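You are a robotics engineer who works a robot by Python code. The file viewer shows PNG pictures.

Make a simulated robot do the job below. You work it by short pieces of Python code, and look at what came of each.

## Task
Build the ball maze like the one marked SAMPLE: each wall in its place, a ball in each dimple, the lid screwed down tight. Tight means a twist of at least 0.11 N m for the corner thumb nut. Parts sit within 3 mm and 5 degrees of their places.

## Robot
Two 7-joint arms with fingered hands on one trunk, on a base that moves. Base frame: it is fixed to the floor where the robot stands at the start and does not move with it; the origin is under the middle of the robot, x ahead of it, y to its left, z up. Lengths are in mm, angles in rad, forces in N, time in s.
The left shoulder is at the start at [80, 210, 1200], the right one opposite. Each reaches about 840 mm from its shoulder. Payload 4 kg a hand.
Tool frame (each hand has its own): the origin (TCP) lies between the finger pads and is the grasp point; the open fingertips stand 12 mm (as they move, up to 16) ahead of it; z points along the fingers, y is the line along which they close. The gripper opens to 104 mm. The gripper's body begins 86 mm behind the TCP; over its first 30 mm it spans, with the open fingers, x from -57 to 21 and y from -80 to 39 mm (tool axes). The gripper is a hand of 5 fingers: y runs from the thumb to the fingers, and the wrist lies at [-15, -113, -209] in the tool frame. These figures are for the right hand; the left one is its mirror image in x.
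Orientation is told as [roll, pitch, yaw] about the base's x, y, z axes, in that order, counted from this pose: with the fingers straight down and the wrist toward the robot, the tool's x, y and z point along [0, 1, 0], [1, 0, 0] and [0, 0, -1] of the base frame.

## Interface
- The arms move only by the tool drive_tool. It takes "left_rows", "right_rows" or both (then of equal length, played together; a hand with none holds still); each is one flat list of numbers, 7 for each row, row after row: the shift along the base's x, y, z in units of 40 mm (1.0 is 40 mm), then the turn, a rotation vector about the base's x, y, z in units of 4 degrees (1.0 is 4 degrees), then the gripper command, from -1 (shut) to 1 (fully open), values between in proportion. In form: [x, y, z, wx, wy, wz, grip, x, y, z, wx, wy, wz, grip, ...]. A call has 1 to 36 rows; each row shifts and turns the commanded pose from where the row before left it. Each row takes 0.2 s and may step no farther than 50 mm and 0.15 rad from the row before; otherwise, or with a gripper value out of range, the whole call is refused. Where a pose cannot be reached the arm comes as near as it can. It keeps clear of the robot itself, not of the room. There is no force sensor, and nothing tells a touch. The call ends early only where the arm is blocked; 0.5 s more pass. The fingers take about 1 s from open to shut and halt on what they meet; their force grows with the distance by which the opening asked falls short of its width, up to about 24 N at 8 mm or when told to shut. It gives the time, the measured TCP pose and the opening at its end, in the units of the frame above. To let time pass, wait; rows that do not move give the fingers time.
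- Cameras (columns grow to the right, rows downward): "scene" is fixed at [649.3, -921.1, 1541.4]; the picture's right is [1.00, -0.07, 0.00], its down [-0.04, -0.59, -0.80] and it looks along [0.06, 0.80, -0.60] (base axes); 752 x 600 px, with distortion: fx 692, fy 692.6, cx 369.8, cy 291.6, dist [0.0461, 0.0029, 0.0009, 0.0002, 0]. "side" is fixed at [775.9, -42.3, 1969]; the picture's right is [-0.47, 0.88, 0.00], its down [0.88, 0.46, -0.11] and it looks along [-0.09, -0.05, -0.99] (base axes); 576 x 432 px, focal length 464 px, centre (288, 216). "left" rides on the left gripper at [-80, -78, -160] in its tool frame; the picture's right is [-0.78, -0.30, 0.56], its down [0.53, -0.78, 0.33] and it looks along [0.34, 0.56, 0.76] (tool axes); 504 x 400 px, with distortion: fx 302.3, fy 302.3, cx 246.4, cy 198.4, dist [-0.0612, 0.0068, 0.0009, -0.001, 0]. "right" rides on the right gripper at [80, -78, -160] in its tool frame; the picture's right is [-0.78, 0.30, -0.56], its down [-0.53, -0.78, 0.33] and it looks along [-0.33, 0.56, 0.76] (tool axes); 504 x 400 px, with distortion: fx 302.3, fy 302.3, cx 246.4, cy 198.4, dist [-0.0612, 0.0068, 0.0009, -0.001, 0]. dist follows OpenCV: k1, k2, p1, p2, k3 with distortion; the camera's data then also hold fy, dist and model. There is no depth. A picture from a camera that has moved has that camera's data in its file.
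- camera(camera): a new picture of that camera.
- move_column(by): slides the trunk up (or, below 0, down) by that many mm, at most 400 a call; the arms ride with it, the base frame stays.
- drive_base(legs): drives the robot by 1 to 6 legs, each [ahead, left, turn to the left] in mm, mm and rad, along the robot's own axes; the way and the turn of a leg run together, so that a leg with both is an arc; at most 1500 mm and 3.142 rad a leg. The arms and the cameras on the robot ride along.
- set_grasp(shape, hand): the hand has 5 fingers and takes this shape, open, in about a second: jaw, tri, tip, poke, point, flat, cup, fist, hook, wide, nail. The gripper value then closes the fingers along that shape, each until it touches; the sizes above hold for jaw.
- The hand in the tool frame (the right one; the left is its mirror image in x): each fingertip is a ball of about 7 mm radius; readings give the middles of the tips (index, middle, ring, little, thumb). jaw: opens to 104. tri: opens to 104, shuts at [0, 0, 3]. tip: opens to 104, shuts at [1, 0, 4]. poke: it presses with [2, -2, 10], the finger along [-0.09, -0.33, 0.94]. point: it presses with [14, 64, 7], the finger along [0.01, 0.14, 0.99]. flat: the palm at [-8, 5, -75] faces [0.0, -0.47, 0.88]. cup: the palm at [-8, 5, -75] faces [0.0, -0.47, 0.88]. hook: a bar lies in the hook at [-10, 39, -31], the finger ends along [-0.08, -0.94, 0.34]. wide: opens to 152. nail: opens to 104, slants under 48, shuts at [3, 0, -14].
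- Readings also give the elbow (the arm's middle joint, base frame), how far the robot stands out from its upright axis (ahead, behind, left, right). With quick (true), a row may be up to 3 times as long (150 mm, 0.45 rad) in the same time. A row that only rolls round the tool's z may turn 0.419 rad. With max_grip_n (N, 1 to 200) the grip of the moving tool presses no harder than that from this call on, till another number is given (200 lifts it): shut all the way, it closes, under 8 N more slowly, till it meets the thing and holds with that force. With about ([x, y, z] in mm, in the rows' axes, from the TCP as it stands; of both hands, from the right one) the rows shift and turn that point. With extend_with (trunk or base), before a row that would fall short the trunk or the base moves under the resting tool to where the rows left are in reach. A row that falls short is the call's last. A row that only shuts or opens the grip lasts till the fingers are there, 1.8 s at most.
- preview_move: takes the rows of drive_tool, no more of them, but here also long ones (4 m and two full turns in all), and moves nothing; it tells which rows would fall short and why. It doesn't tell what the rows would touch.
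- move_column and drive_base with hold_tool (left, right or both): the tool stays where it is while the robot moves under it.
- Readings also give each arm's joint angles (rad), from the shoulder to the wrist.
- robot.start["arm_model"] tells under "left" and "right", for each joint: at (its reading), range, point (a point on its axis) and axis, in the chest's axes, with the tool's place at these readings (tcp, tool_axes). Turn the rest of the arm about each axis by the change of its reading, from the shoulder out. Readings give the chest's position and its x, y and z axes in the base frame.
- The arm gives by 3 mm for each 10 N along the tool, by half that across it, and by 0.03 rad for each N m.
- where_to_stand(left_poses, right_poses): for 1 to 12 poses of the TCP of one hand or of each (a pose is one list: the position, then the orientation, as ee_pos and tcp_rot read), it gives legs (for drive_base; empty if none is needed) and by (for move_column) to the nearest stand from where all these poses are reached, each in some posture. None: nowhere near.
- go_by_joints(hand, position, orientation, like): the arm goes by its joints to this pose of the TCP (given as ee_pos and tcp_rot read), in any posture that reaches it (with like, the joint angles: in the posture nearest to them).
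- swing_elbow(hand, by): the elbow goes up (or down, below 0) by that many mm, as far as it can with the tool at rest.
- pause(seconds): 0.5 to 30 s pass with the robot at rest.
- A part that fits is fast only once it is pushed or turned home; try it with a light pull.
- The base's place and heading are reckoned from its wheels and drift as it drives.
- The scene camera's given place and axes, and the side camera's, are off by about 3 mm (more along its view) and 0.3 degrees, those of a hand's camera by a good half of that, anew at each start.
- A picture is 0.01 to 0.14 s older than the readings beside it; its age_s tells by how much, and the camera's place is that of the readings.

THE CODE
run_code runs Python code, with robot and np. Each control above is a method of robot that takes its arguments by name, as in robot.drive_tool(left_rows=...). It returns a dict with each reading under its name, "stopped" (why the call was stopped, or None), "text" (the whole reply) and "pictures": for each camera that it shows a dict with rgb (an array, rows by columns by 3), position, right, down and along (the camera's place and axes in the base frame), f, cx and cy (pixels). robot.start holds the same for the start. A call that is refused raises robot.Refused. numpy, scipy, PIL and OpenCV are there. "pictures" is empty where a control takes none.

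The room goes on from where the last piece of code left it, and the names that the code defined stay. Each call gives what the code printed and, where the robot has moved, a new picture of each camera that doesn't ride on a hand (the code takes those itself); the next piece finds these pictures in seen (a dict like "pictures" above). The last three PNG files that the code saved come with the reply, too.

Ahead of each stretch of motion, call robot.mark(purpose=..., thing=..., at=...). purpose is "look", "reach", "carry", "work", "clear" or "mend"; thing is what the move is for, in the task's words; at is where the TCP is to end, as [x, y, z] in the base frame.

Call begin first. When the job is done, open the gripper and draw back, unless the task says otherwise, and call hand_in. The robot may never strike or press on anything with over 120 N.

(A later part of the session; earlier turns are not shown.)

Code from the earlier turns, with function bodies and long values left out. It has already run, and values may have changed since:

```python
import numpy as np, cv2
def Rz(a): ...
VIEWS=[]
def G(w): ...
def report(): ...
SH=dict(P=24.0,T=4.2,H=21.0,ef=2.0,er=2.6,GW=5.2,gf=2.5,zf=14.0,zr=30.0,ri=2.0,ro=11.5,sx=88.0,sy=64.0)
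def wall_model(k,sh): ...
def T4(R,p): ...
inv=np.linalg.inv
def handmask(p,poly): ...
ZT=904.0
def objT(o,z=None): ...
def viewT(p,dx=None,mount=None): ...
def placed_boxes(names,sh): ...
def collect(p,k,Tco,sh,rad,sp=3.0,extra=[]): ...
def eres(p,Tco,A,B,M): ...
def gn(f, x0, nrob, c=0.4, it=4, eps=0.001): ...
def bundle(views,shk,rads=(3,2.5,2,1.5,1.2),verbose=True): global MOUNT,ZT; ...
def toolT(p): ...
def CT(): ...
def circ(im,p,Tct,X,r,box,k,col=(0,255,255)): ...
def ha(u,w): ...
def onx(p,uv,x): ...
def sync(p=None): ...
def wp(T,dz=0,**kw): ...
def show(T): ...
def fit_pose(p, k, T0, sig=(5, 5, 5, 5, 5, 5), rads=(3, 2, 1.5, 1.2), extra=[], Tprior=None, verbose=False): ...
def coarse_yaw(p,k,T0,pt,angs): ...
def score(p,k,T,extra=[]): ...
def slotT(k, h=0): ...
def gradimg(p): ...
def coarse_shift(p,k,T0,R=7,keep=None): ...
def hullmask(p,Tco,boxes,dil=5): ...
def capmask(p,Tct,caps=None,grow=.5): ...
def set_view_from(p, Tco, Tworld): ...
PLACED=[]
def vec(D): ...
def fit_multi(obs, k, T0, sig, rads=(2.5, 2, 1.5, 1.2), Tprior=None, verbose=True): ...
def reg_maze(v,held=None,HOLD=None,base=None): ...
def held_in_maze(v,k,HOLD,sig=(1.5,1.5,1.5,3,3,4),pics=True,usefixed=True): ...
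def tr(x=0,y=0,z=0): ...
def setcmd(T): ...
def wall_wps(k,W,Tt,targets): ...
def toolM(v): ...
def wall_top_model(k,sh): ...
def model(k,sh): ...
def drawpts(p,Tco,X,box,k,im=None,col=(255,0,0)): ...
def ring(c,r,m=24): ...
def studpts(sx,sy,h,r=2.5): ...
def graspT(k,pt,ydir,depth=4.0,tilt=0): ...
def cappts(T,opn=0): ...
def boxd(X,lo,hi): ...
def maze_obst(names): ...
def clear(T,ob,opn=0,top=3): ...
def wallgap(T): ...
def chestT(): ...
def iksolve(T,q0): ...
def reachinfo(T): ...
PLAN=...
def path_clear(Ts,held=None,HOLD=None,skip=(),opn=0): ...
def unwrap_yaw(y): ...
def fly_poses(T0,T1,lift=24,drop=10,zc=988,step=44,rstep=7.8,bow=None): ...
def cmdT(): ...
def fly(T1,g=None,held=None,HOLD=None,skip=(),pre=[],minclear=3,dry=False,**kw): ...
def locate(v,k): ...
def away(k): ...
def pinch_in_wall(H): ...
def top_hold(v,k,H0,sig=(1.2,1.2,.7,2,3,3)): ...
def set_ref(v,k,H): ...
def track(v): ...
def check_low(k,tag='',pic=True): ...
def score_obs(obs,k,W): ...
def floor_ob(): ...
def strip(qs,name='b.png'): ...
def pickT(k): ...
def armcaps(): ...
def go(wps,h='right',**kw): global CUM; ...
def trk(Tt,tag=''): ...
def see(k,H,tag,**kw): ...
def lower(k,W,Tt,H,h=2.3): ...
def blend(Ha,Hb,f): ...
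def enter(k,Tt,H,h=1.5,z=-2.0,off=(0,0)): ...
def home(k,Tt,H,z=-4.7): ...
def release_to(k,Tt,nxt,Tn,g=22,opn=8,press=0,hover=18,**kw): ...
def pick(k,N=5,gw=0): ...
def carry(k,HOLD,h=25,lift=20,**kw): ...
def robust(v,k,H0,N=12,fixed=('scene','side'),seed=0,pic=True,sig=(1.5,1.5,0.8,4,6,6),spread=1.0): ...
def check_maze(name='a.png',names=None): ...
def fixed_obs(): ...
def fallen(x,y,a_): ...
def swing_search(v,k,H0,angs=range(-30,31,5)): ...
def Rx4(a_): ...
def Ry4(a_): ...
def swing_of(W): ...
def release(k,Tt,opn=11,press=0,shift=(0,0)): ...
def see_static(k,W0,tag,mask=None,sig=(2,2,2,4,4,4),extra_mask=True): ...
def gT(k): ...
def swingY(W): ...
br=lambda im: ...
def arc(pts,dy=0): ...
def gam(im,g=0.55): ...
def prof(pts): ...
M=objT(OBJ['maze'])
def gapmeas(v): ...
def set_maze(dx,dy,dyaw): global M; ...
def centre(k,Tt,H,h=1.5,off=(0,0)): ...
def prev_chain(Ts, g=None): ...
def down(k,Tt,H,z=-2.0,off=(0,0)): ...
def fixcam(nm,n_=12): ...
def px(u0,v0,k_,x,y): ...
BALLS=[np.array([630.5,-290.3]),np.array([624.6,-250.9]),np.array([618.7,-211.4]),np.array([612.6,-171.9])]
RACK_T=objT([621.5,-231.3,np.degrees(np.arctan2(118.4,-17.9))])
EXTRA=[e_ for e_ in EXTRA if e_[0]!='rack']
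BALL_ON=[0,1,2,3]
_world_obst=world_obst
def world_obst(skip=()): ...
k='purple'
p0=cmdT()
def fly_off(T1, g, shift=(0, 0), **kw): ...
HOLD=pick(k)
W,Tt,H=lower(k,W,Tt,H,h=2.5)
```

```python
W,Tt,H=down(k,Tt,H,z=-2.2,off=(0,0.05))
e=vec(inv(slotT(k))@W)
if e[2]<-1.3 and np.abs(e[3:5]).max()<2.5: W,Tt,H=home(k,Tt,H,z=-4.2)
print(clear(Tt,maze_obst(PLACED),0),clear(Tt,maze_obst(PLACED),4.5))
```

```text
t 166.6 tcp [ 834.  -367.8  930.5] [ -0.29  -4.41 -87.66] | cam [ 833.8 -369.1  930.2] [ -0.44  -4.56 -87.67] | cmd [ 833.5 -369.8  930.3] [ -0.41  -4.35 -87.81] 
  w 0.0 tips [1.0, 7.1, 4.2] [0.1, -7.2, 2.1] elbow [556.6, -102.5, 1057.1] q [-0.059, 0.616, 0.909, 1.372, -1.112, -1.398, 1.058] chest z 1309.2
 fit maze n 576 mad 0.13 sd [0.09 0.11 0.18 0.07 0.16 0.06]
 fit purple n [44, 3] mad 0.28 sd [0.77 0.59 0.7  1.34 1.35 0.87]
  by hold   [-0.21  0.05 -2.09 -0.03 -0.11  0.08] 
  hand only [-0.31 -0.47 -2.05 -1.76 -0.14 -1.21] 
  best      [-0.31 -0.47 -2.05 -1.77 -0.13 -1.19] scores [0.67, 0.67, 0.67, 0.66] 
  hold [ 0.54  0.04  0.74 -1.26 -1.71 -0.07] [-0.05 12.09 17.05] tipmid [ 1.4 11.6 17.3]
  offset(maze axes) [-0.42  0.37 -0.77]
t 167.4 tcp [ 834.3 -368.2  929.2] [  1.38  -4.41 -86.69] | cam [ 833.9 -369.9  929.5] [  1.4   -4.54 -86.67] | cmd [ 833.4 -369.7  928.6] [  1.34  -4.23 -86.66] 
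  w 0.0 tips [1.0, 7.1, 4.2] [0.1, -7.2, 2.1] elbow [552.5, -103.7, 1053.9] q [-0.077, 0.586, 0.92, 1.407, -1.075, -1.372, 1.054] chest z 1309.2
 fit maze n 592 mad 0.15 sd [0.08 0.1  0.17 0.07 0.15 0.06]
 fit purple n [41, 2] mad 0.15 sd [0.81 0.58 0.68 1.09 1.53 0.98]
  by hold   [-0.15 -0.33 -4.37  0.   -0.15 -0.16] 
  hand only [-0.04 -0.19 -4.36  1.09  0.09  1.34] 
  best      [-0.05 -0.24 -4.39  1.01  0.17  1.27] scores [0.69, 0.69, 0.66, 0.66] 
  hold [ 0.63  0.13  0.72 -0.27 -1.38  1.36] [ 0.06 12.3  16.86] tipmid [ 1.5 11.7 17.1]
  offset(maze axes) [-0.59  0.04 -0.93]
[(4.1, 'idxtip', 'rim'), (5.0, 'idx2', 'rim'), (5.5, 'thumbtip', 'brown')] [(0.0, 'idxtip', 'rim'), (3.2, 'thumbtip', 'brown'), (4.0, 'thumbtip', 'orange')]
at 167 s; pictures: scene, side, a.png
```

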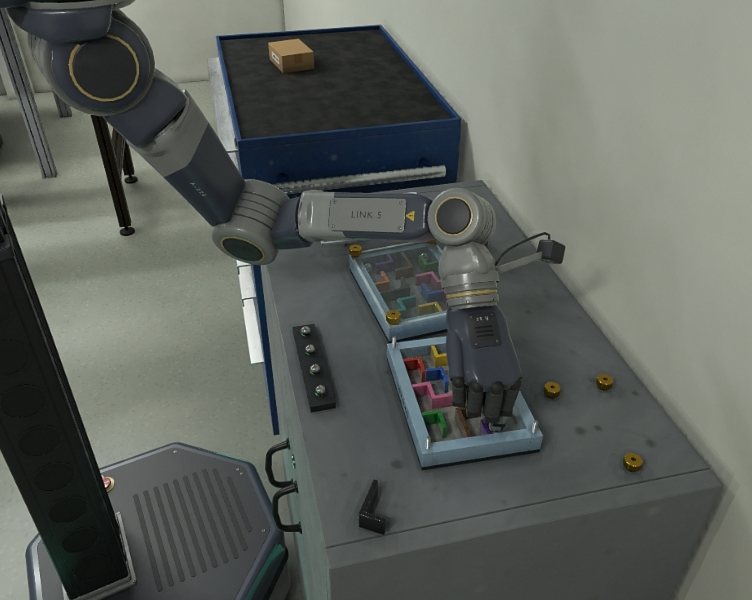

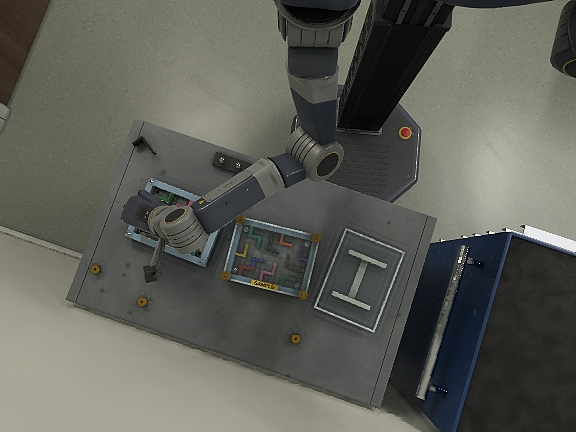

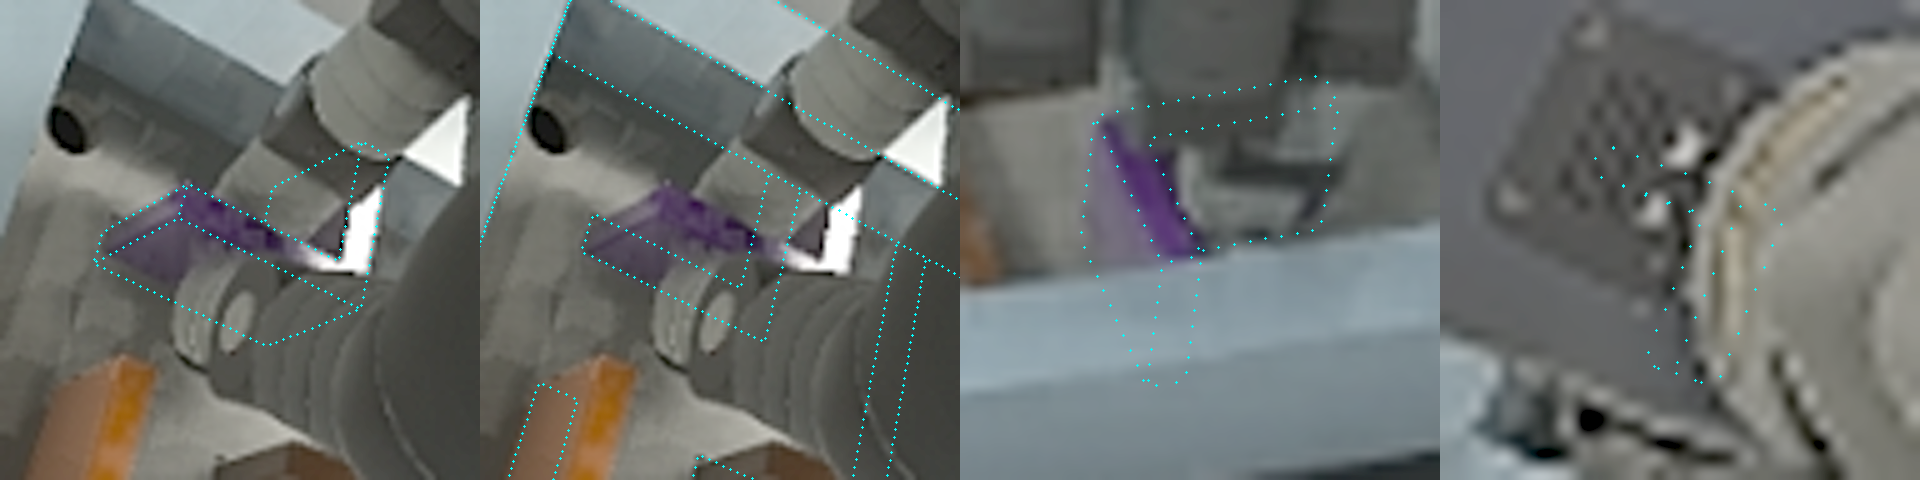

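```python
release(k,Tt,opn=11)
PLAN['black']=((12.3,0),90,0)
ob=maze_obst(PLACED); T=slotT('black',-4.2)@gT('black'); print(clear(T,ob,0),clear(T,ob,5.5))
own=[('own',lo,hi) for lo,hi in wall_model('black',SH)[2]]; print(own, clear(gT('black'),own[:1],0),clear(gT('black'),own[:1],8))
```

```text
released: w 11.9 tip gap 12.3 [[0.9, 12.7, 3.2], [0.1, -14.0, 3.0]]
[(5.6, 'thumbtip', 'pink'), (6.5, 'thumbtip', 'blue'), (8.1, 'idxtip', 'orange')] [(2.9, 'thumbtip', 'pink'), (3.7, 'thumbtip', 'blue'), (4.4, 'idxtip', 'orange')]
[('own', array([-2.39150479, -2.39150479,  0.        ]), array([ 2.39150479, 44.77023839, 21.7137168 ])), ('own', array([-2.39150479, -2.39150479,  0.        ]), array([26.17063377,  2.39150479, 21.7137168 ]))] [(2.1, 'idxtip', 'own'), (4.3, 'thumbtip', 'own'), (6.7, 'idx2', 'own')] [(2.6, 'idxtip', 'own'), (6.7, 'idx2', 'own'), (9.1, 'thumbtip', 'own')]
at 169 s; pictures: scene, side, b.png
```

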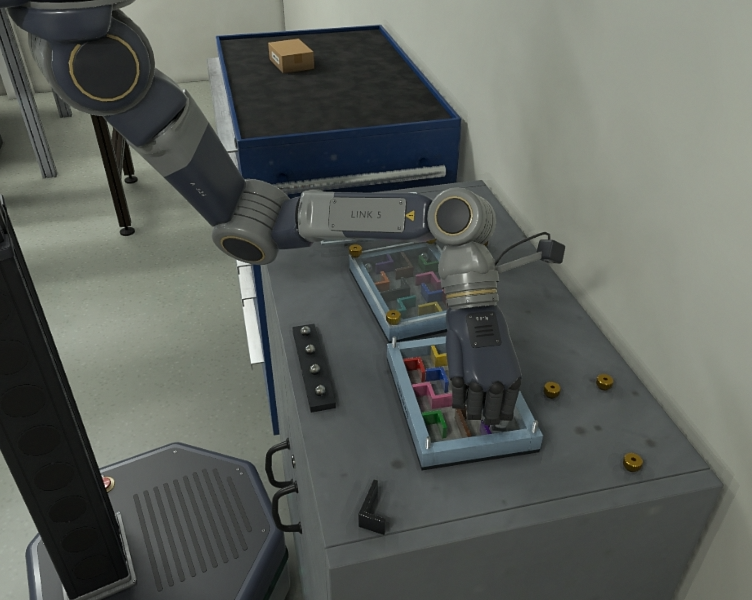

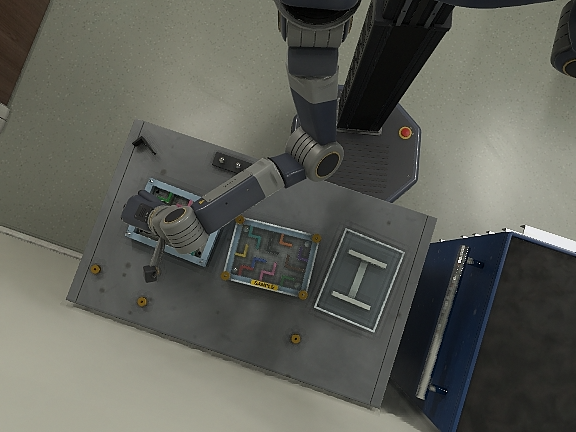

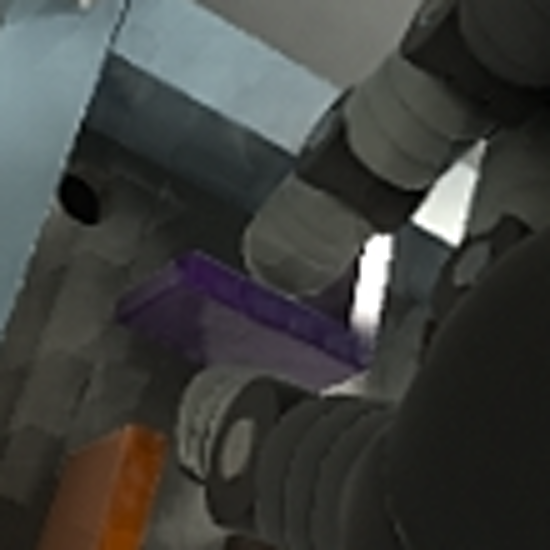

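```python
k='black'
robot.mark(purpose='reach',thing='black wall',at=[float(x) for x in pickT(k)[:3,3]])
fly_off(tr(0,0,18)@pickT(k),G(22),shift=(-0.4,0))
check_maze('c.png')
HOLD=pick(k)
```

```text
rows 23 [(10.6, 20, 'idxtip', 'black'), (26.7, 20, 'thumbtip', 'table'), (34.4, 0, 'thumbtip', 'brown'), (34.9, 0, 'idxtip', 'rim')]
t 174.5 tcp [ 685.2 -484.4  939.8] [ 0.52 -5.67 62.28] | cam [ 685.2 -484.1  939.4] [ 0.43 -5.79 62.41] | cmd [ 682.5 -484.6  939.6] [ 0.16 -6.   62.2 ] 
  w 21.9 tips [-0.1, 17.5, 3.8] [-0.4, -19.1, 2.9] elbow [454.6, -376.2, 1082.2] q [1.693, 0.766, -0.449, 0.986, 1.028, -1.976, -1.829] chest z 1309.1
 fit black n 121 mad 0.16 sd [0.28 0.35 0.68 0.18 0.18 0.26]
 off from map [-0.39 -0.02 -0.76  0.01 -0.11 -0.03]
 fit black n 129 mad 0.18 sd [0.31 0.37 0.62 0.18 0.18 0.25]
 off from map [ 0.95 -0.29 -0.55  0.02 -0.1   0.14]
 pinch centre error [-1.16  0.42  0.84]
t 177.0 tcp [ 681.4 -483.5  921. ] [ 0.06 -5.84 62.4 ] | cam [ 682.6 -484.3  922.4] [ 0.06 -6.04 62.49] | cmd [ 681.7 -483.8  922.4] [ 0.21 -6.05 62.29] 
  w 0.5 tips [1.7, 6.7, 4.3] [0.5, -9.3, 2.5] elbow [455.9, -370.8, 1075.0] q [1.702, 0.744, -0.454, 0.96, 1.012, -1.943, -1.876] chest z 1309.1
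 hold vs plan [ 0.55 -0.38 -0.56  0.17 -0.45  4.11] score 0.8 [11.89 -0.42 17.98]
at 177 s; pictures: scene, side, c.png, b.png
```

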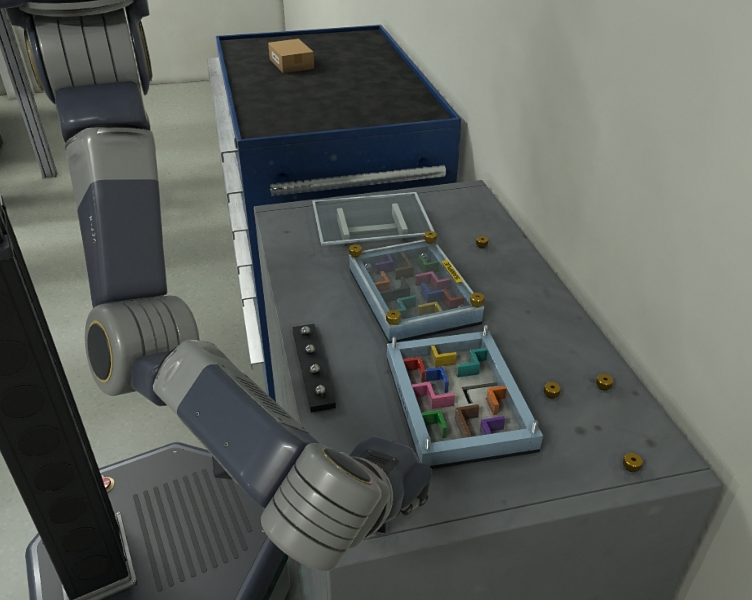

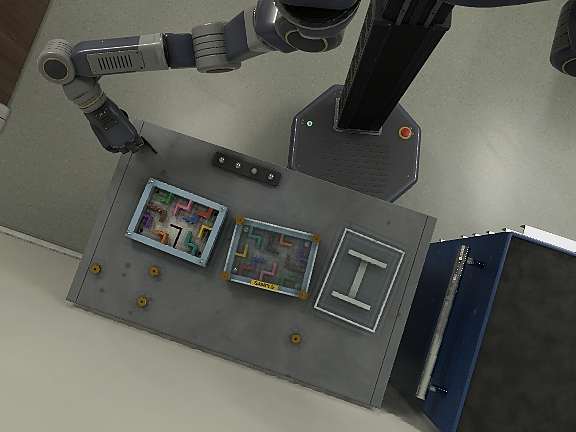

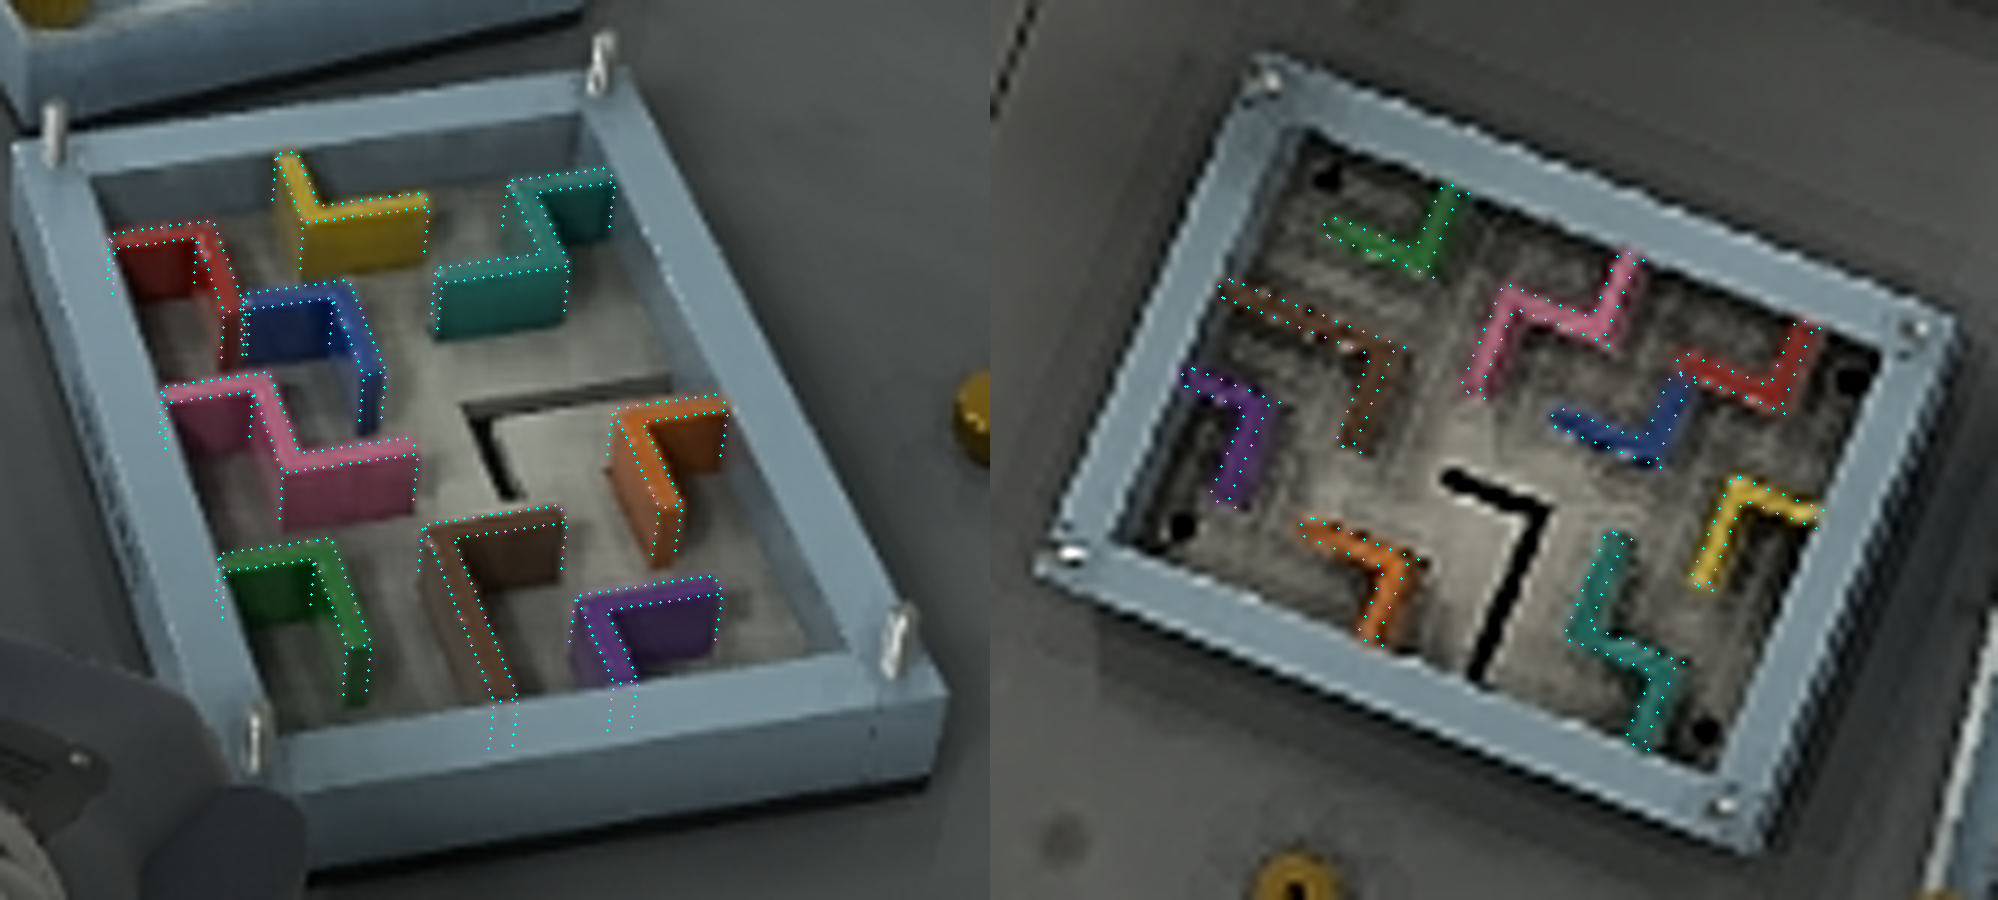

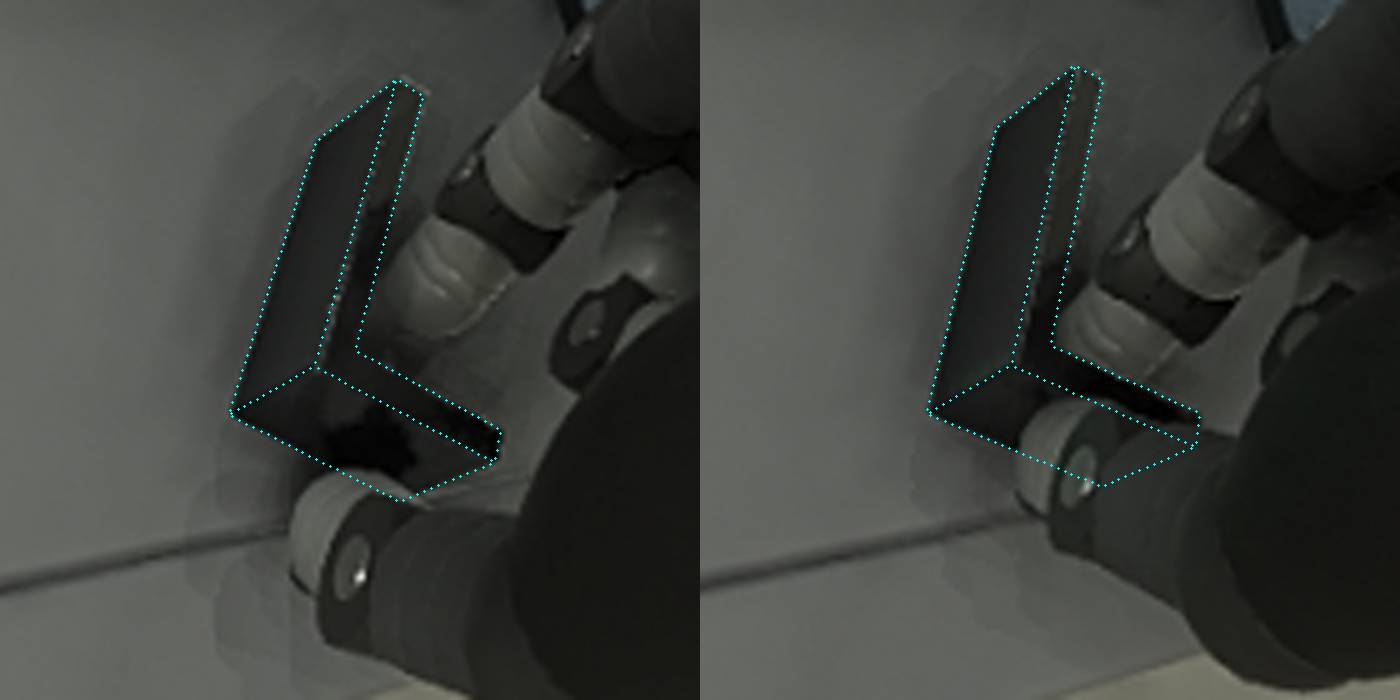

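```python
W,Tt,H=carry(k,HOLD)
```

```text
rows 13 clear [(7.8, 10, 'held', 'rim'), (18.8, 10, 'held', 'blue'), (19.0, 10, 'held', 'pink'), (19.6, 4, 'held', 'stud')]
t 180.8 tcp [ 814.8 -310.2  957.2] [ 0.63 -5.56 -0.8 ] | cam [ 814.  -311.4  957.7] [ 0.56 -5.59 -0.73] | cmd [ 814.4 -311.3  958.8] [ 0.59 -5.79 -0.78] 
  w 0.0 tips [1.7, 6.7, 4.3] [0.1, -8.7, 2.7] elbow [433.6, -226.0, 1013.3] q [1.311, 0.208, -0.496, 1.822, 0.384, -1.309, -0.358] chest z 1310.1
 fit maze n 696 mad 0.09 sd [0.05 0.07 0.09 0.11 0.09 0.02]
 fit black n [124, 16, 33] mad 0.19 sd [0.21 0.25 0.41 0.43 0.34 0.25]
  by hold   [-0.26 -1.23 24.57 -0.03 -0.1  -0.09] 
  hand only [-0.41 -0.88 24.17  0.26 -0.17 -0.15] 
  best      [-0.6  -1.07 24.53  0.23 -0.27 -0.27] scores [0.77, 0.77, 0.77, 0.77] 
  hold [ 0.2  -0.25 -0.6   0.44 -0.61  3.93] [12.28 -0.45 17.99] tipmid [12.4  0.  17.8]
  offset(maze axes) [0. 0. 0.]
at 181 s; pictures: scene, side, a.png
```

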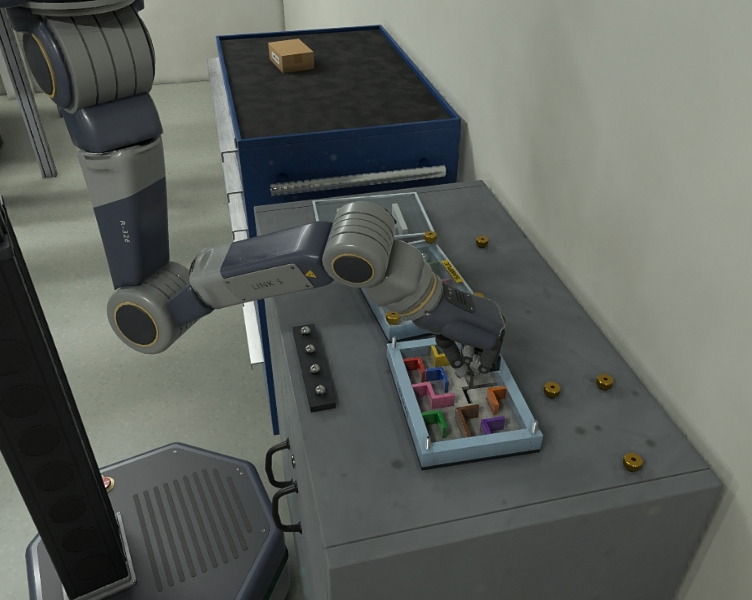

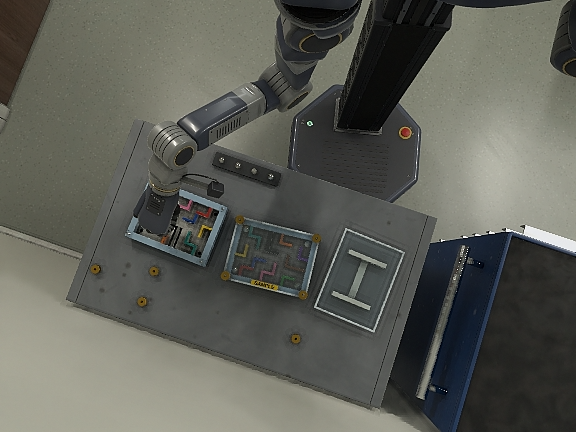

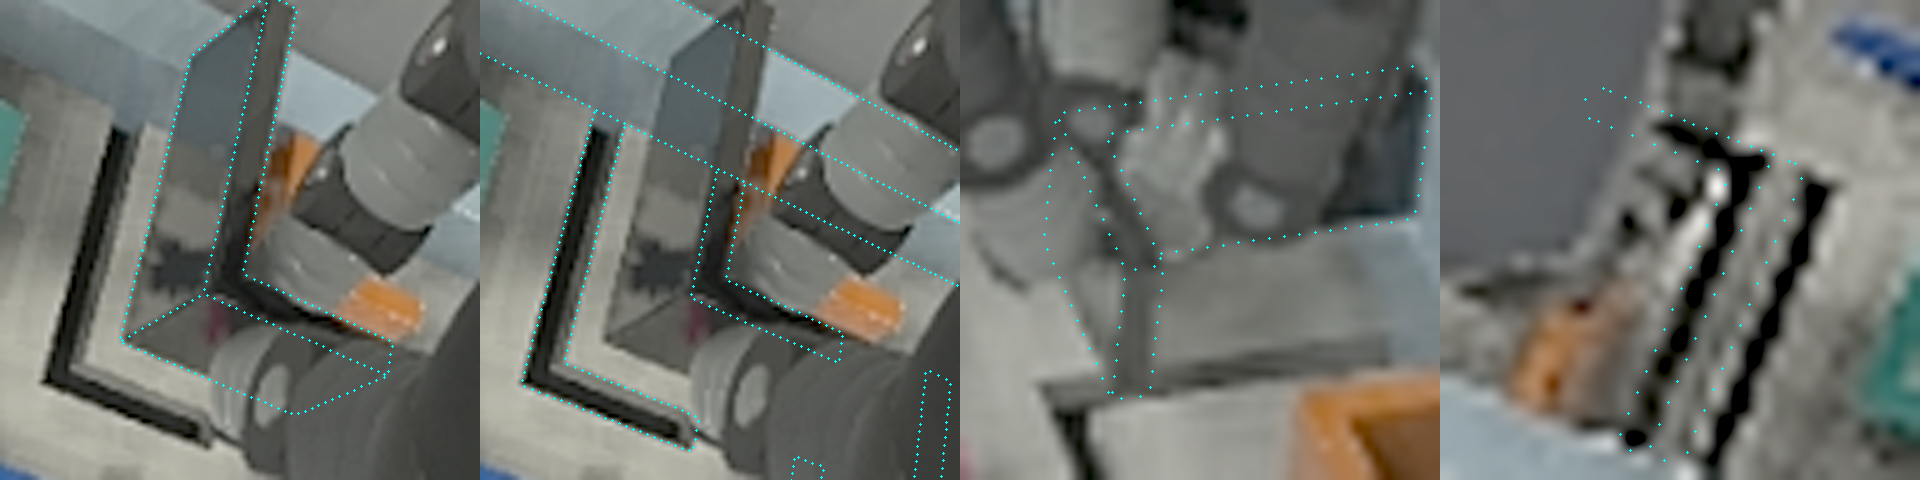

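```python
W,Tt,H=lower(k,W,Tt,H,h=2.5)
```

```text
t 181.9 tcp [ 814.8 -311.1  937.5] [ 0.74 -5.44 -0.8 ] | cam [ 816.5 -313.1  935.6] [ 0.66 -5.61 -0.75] | cmd [ 815.9 -311.6  936.3] [ 0.73 -5.51 -0.62] 
  w 0.0 tips [1.7, 6.7, 4.3] [1.2, -7.3, 2.4] elbow [428.8, -219.2, 1011.0] q [1.312, 0.173, -0.489, 1.773, 0.382, -1.241, -0.398] chest z 1310.1
 fit maze n 641 mad 0.08 sd [0.04 0.06 0.08 0.09 0.08 0.02]
 fit black n [120, 17, 31] mad 0.23 sd [0.19 0.26 0.38 0.61 0.36 0.28]
  by hold   [ 0.88 -0.7   3.16  0.13 -0.19 -0.29] 
  hand only [ 0.68 -0.31  2.87 -0.65  0.86 -2.05] 
  best      [ 0.47 -0.83  3.31 -1.44  0.9  -2.29] scores [0.74, 0.74, 0.74, 0.73] 
  hold [-0.2  -0.4  -0.46 -1.16  0.42  1.92] [12.37 -0.38 18.07] tipmid [12.   0.8 18.2]
  offset(maze axes) [ 0.82 -0.32  0.71]
at 182 s; pictures: scene, side, a.png
```

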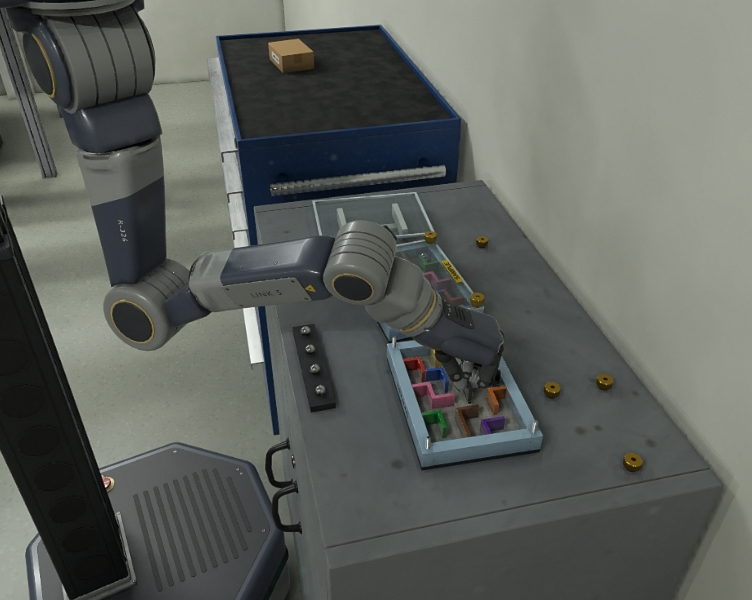

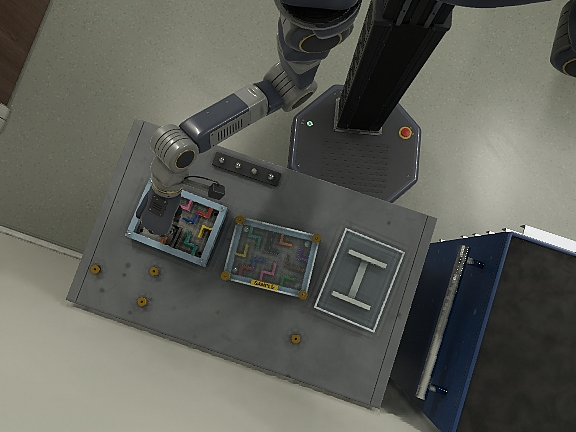

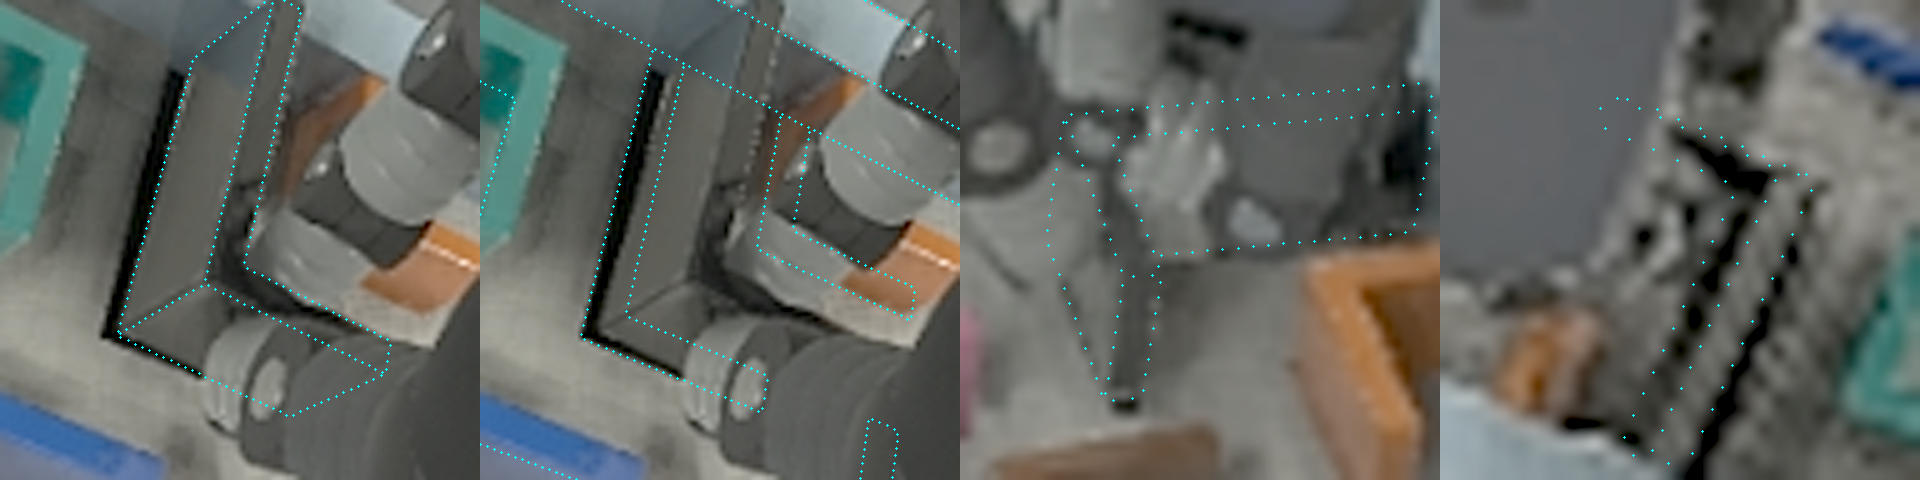

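```python
W,Tt,H=centre(k,Tt,H,1.6,off=(0,-0.15))
```

```text
t 182.6 tcp [ 815.1 -311.3  935.1] [ 0.   -7.28  1.6 ] | cam [ 816.2 -311.1  935.2] [-0.09 -7.42  1.75] | cmd [ 816.3 -311.5  935.5] [-0.19 -7.19  1.48] 
  w 0.0 tips [1.7, 6.7, 4.3] [1.2, -7.3, 2.4] elbow [426.8, -212.8, 1008.8] q [1.328, 0.152, -0.483, 1.773, 0.422, -1.213, -0.476] chest z 1310.1
 fit maze n 634 mad 0.09 sd [0.04 0.07 0.08 0.09 0.07 0.02]
 fit black n [121, 17, 28] mad 0.17 sd [0.2  0.26 0.42 0.51 0.33 0.27]
  by hold   [-0.3  -0.31  0.95  0.2   0.03  0.08] 
  hand only [-0.17  0.4   0.83  1.2  -0.68 -1.41] 
  best      [-0.22  0.34  0.93  1.23 -0.73 -1.44] scores [0.75, 0.75, 0.75, 0.75] 
  hold [-0.14  0.25 -0.49 -0.13 -0.34  0.41] [12.55 -0.38 17.93] tipmid [12.2  0.8 18. ]
  offset(maze axes) [ 0.53 -0.54  0.05]
at 183 s; pictures: scene, side, a.png
```

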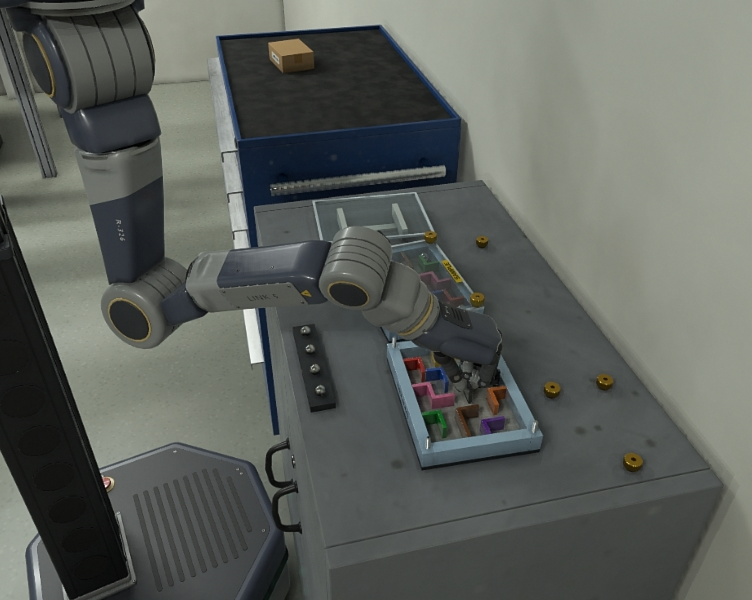

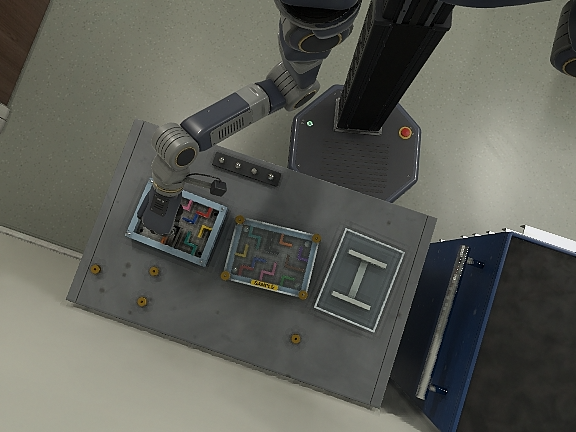

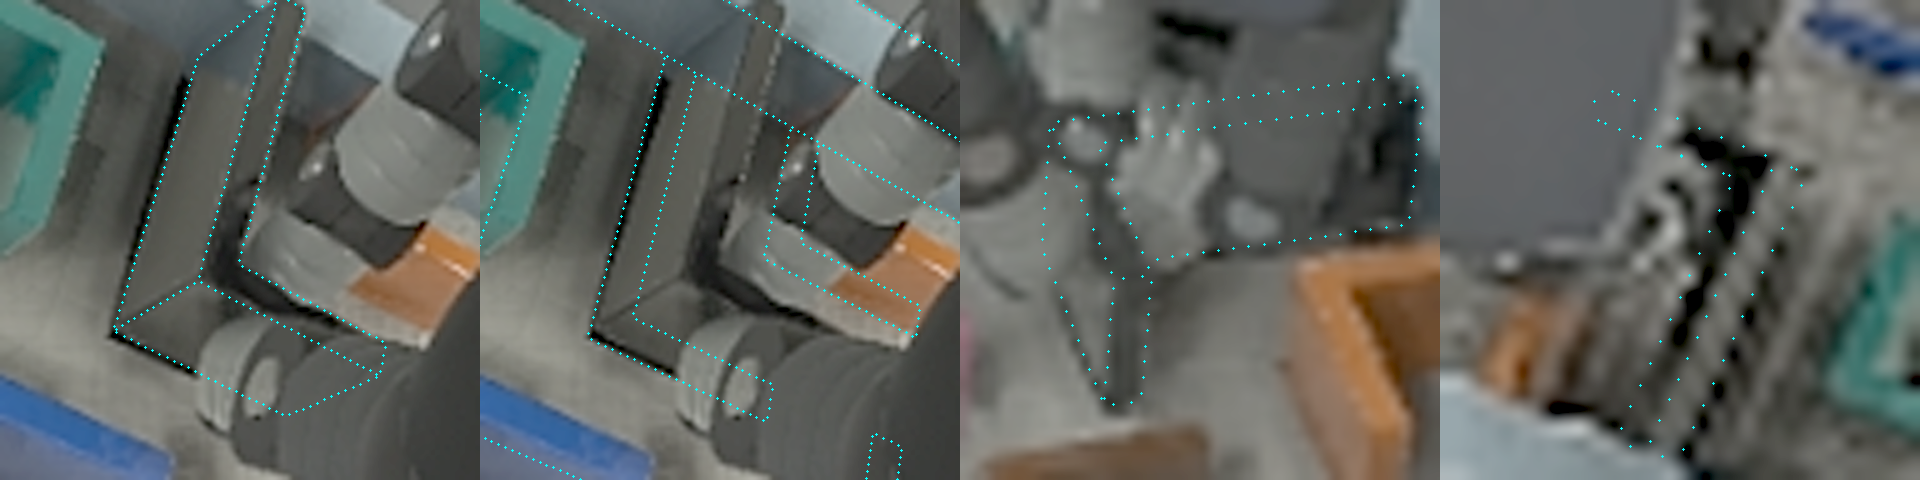

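```python
setcmd(M@Tt); S=slotT(k)
def tgt(x,y,z,rx=0,ry=0,rz=0): return M@tr(x,y,z)@S@T4(Rz(rz),[0,0,0])@Rx4(rx)@Ry4(ry)@inv(H)
go([wp(tgt(0,0.0,0.9,1.2,0,0.25)),wp(tgt(0,0,-2.2,1.0,0,0.25),step=1.2)]); report()
W,Tt,H=see(k,H,'in',spread=.6)
```

```text
t 183.6 tcp [ 816.1 -311.1  932.7] [ 0.46 -6.82  3.44] | cam [ 815.7 -312.5  932.3] [ 0.39 -6.86  3.52] | cmd [ 816.3 -311.7  931.5] [ 0.57 -7.11  3.16] 
  w 0.0 tips [2.2, 6.9, 5.0] [1.2, -7.3, 2.4] elbow [425.1, -214.7, 1008.2] q [1.333, 0.168, -0.478, 1.749, 0.459, -1.227, -0.515] chest z 1310.1
 fit maze n 724 mad 0.11 sd [0.03 0.07 0.08 0.09 0.07 0.02]
 fit black n [88, 12, 19] mad 0.16 sd [0.26 0.27 0.37 0.72 0.73 0.3 ]
  by hold   [-0.08 -0.18 -2.1   0.73 -0.04  0.51] 
  hand only [-0.9   0.16 -2.24 -0.64  2.18 -0.43] 
  best      [-0.96  0.06 -2.08 -0.58  2.1  -0.47] scores [0.74, 0.74, 0.74, 0.74] 
  hold [-1.03  0.48 -0.47 -1.44  1.79 -0.59] [12.77 -0.8  18.38] tipmid [12.1  0.6 18.1]
  offset(maze axes) [ 0.43 -0.55  0.15]
at 184 s; pictures: scene, side, a.png
```

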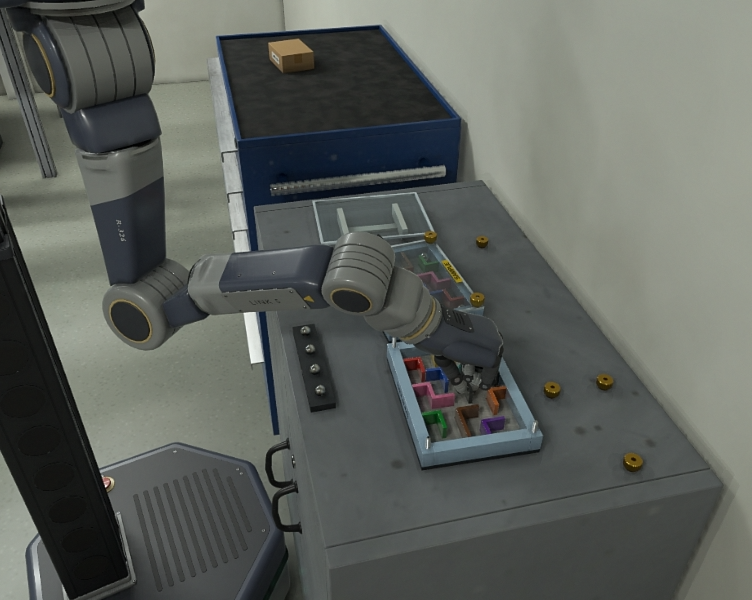

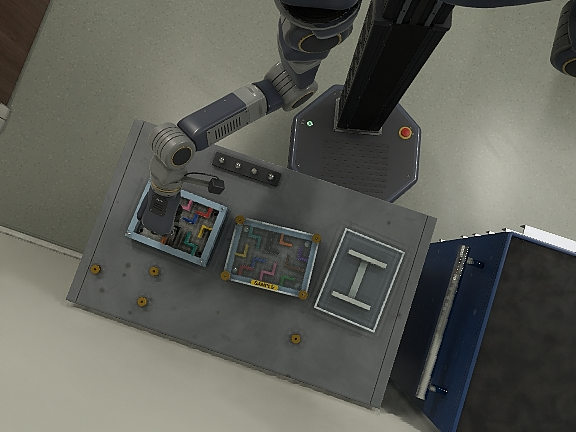

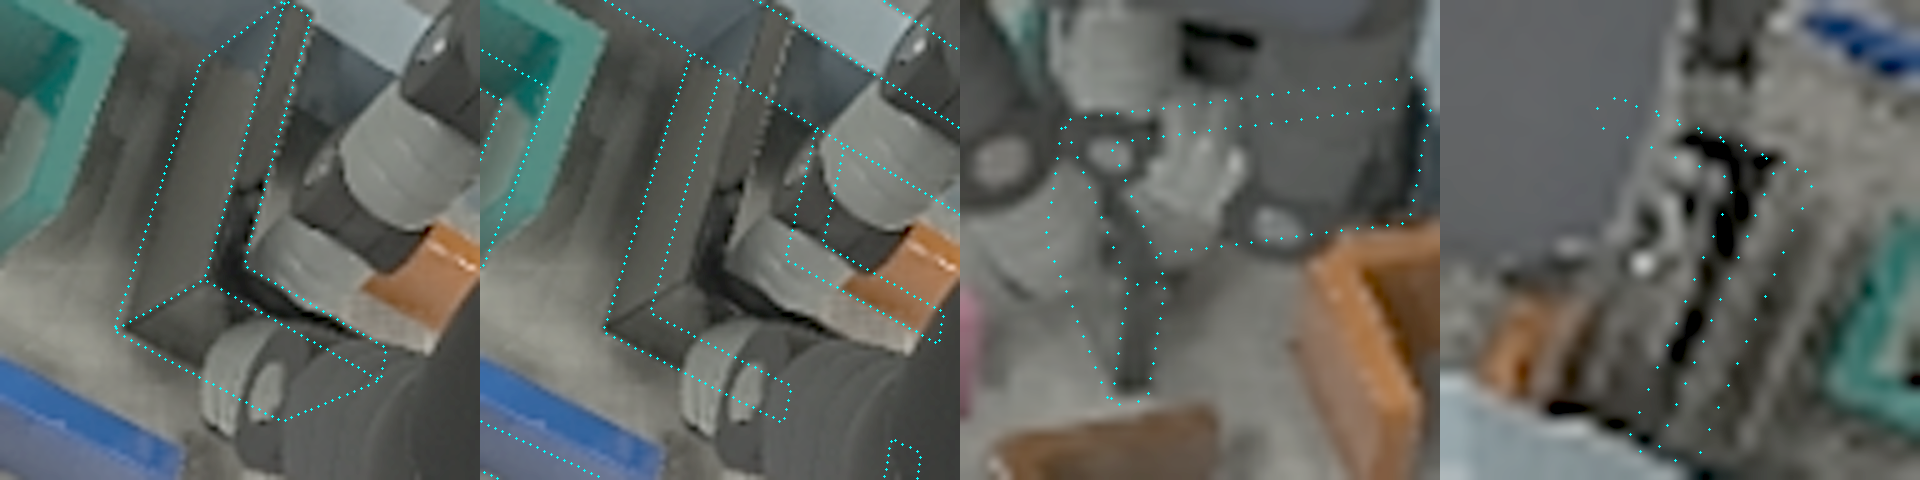

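```python
setcmd(M@Tt); robot.mark(purpose='work',thing='black wall',at=[float(x) for x in (M@tr(0,0,-2.4)@Tt)[:3,3]])
go([wp(M@tr(0.1,0,-2.5)@Tt,step=1.3)]); report()
W,Tt,H=see(k,H,'home',spread=.6)
print(clear(Tt,maze_obst(PLACED),0),clear(Tt,maze_obst(PLACED),5.5))
```

```text
t 184.5 tcp [ 815.3 -310.5  928.1] [ 0.46 -6.82  3.44] | cam [ 815.7 -311.4  930.4] [ 0.37 -6.93  3.44] | cmd [ 816.2 -311.7  929.1] [ 0.51 -6.84  3.43] 
  w 0.0 tips [1.9, 7.3, 4.5] [1.2, -7.3, 2.4] elbow [428.1, -214.0, 1012.2] q [1.333, 0.162, -0.476, 1.745, 0.459, -1.22, -0.52] chest z 1310.1
 fit maze n 645 mad 0.1 sd [0.03 0.07 0.08 0.09 0.07 0.02]
 fit black n [86, 9, 18] mad 0.13 sd [0.3  0.29 0.38 0.78 0.77 0.34]
  by hold   [-1.08 -0.09 -4.72 -0.49  2.05 -0.55] 
  hand only [-0.95 -0.29 -4.84 -1.05  2.4  -0.39] 
  best      [-1.01 -0.39 -4.7  -1.07  2.37 -0.43] scores [0.78, 0.77, 0.77, 0.77] 
  hold [-0.96  0.17 -0.44 -2.02  2.11 -0.47] [12.6  -0.71 18.42] tipmid [12.1  0.8 18.5]
  offset(maze axes) [ 0.2  -0.75  0.02]
[(4.8, 'thumbtip', 'pink'), (5.9, 'thumbtip', 'blue'), (8.5, 'th2', 'pink')] [(2.4, 'thumbtip', 'pink'), (3.4, 'thumbtip', 'blue'), (4.9, 'idxtip', 'orange')]
at 184 s; pictures: scene, side, a.png
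```

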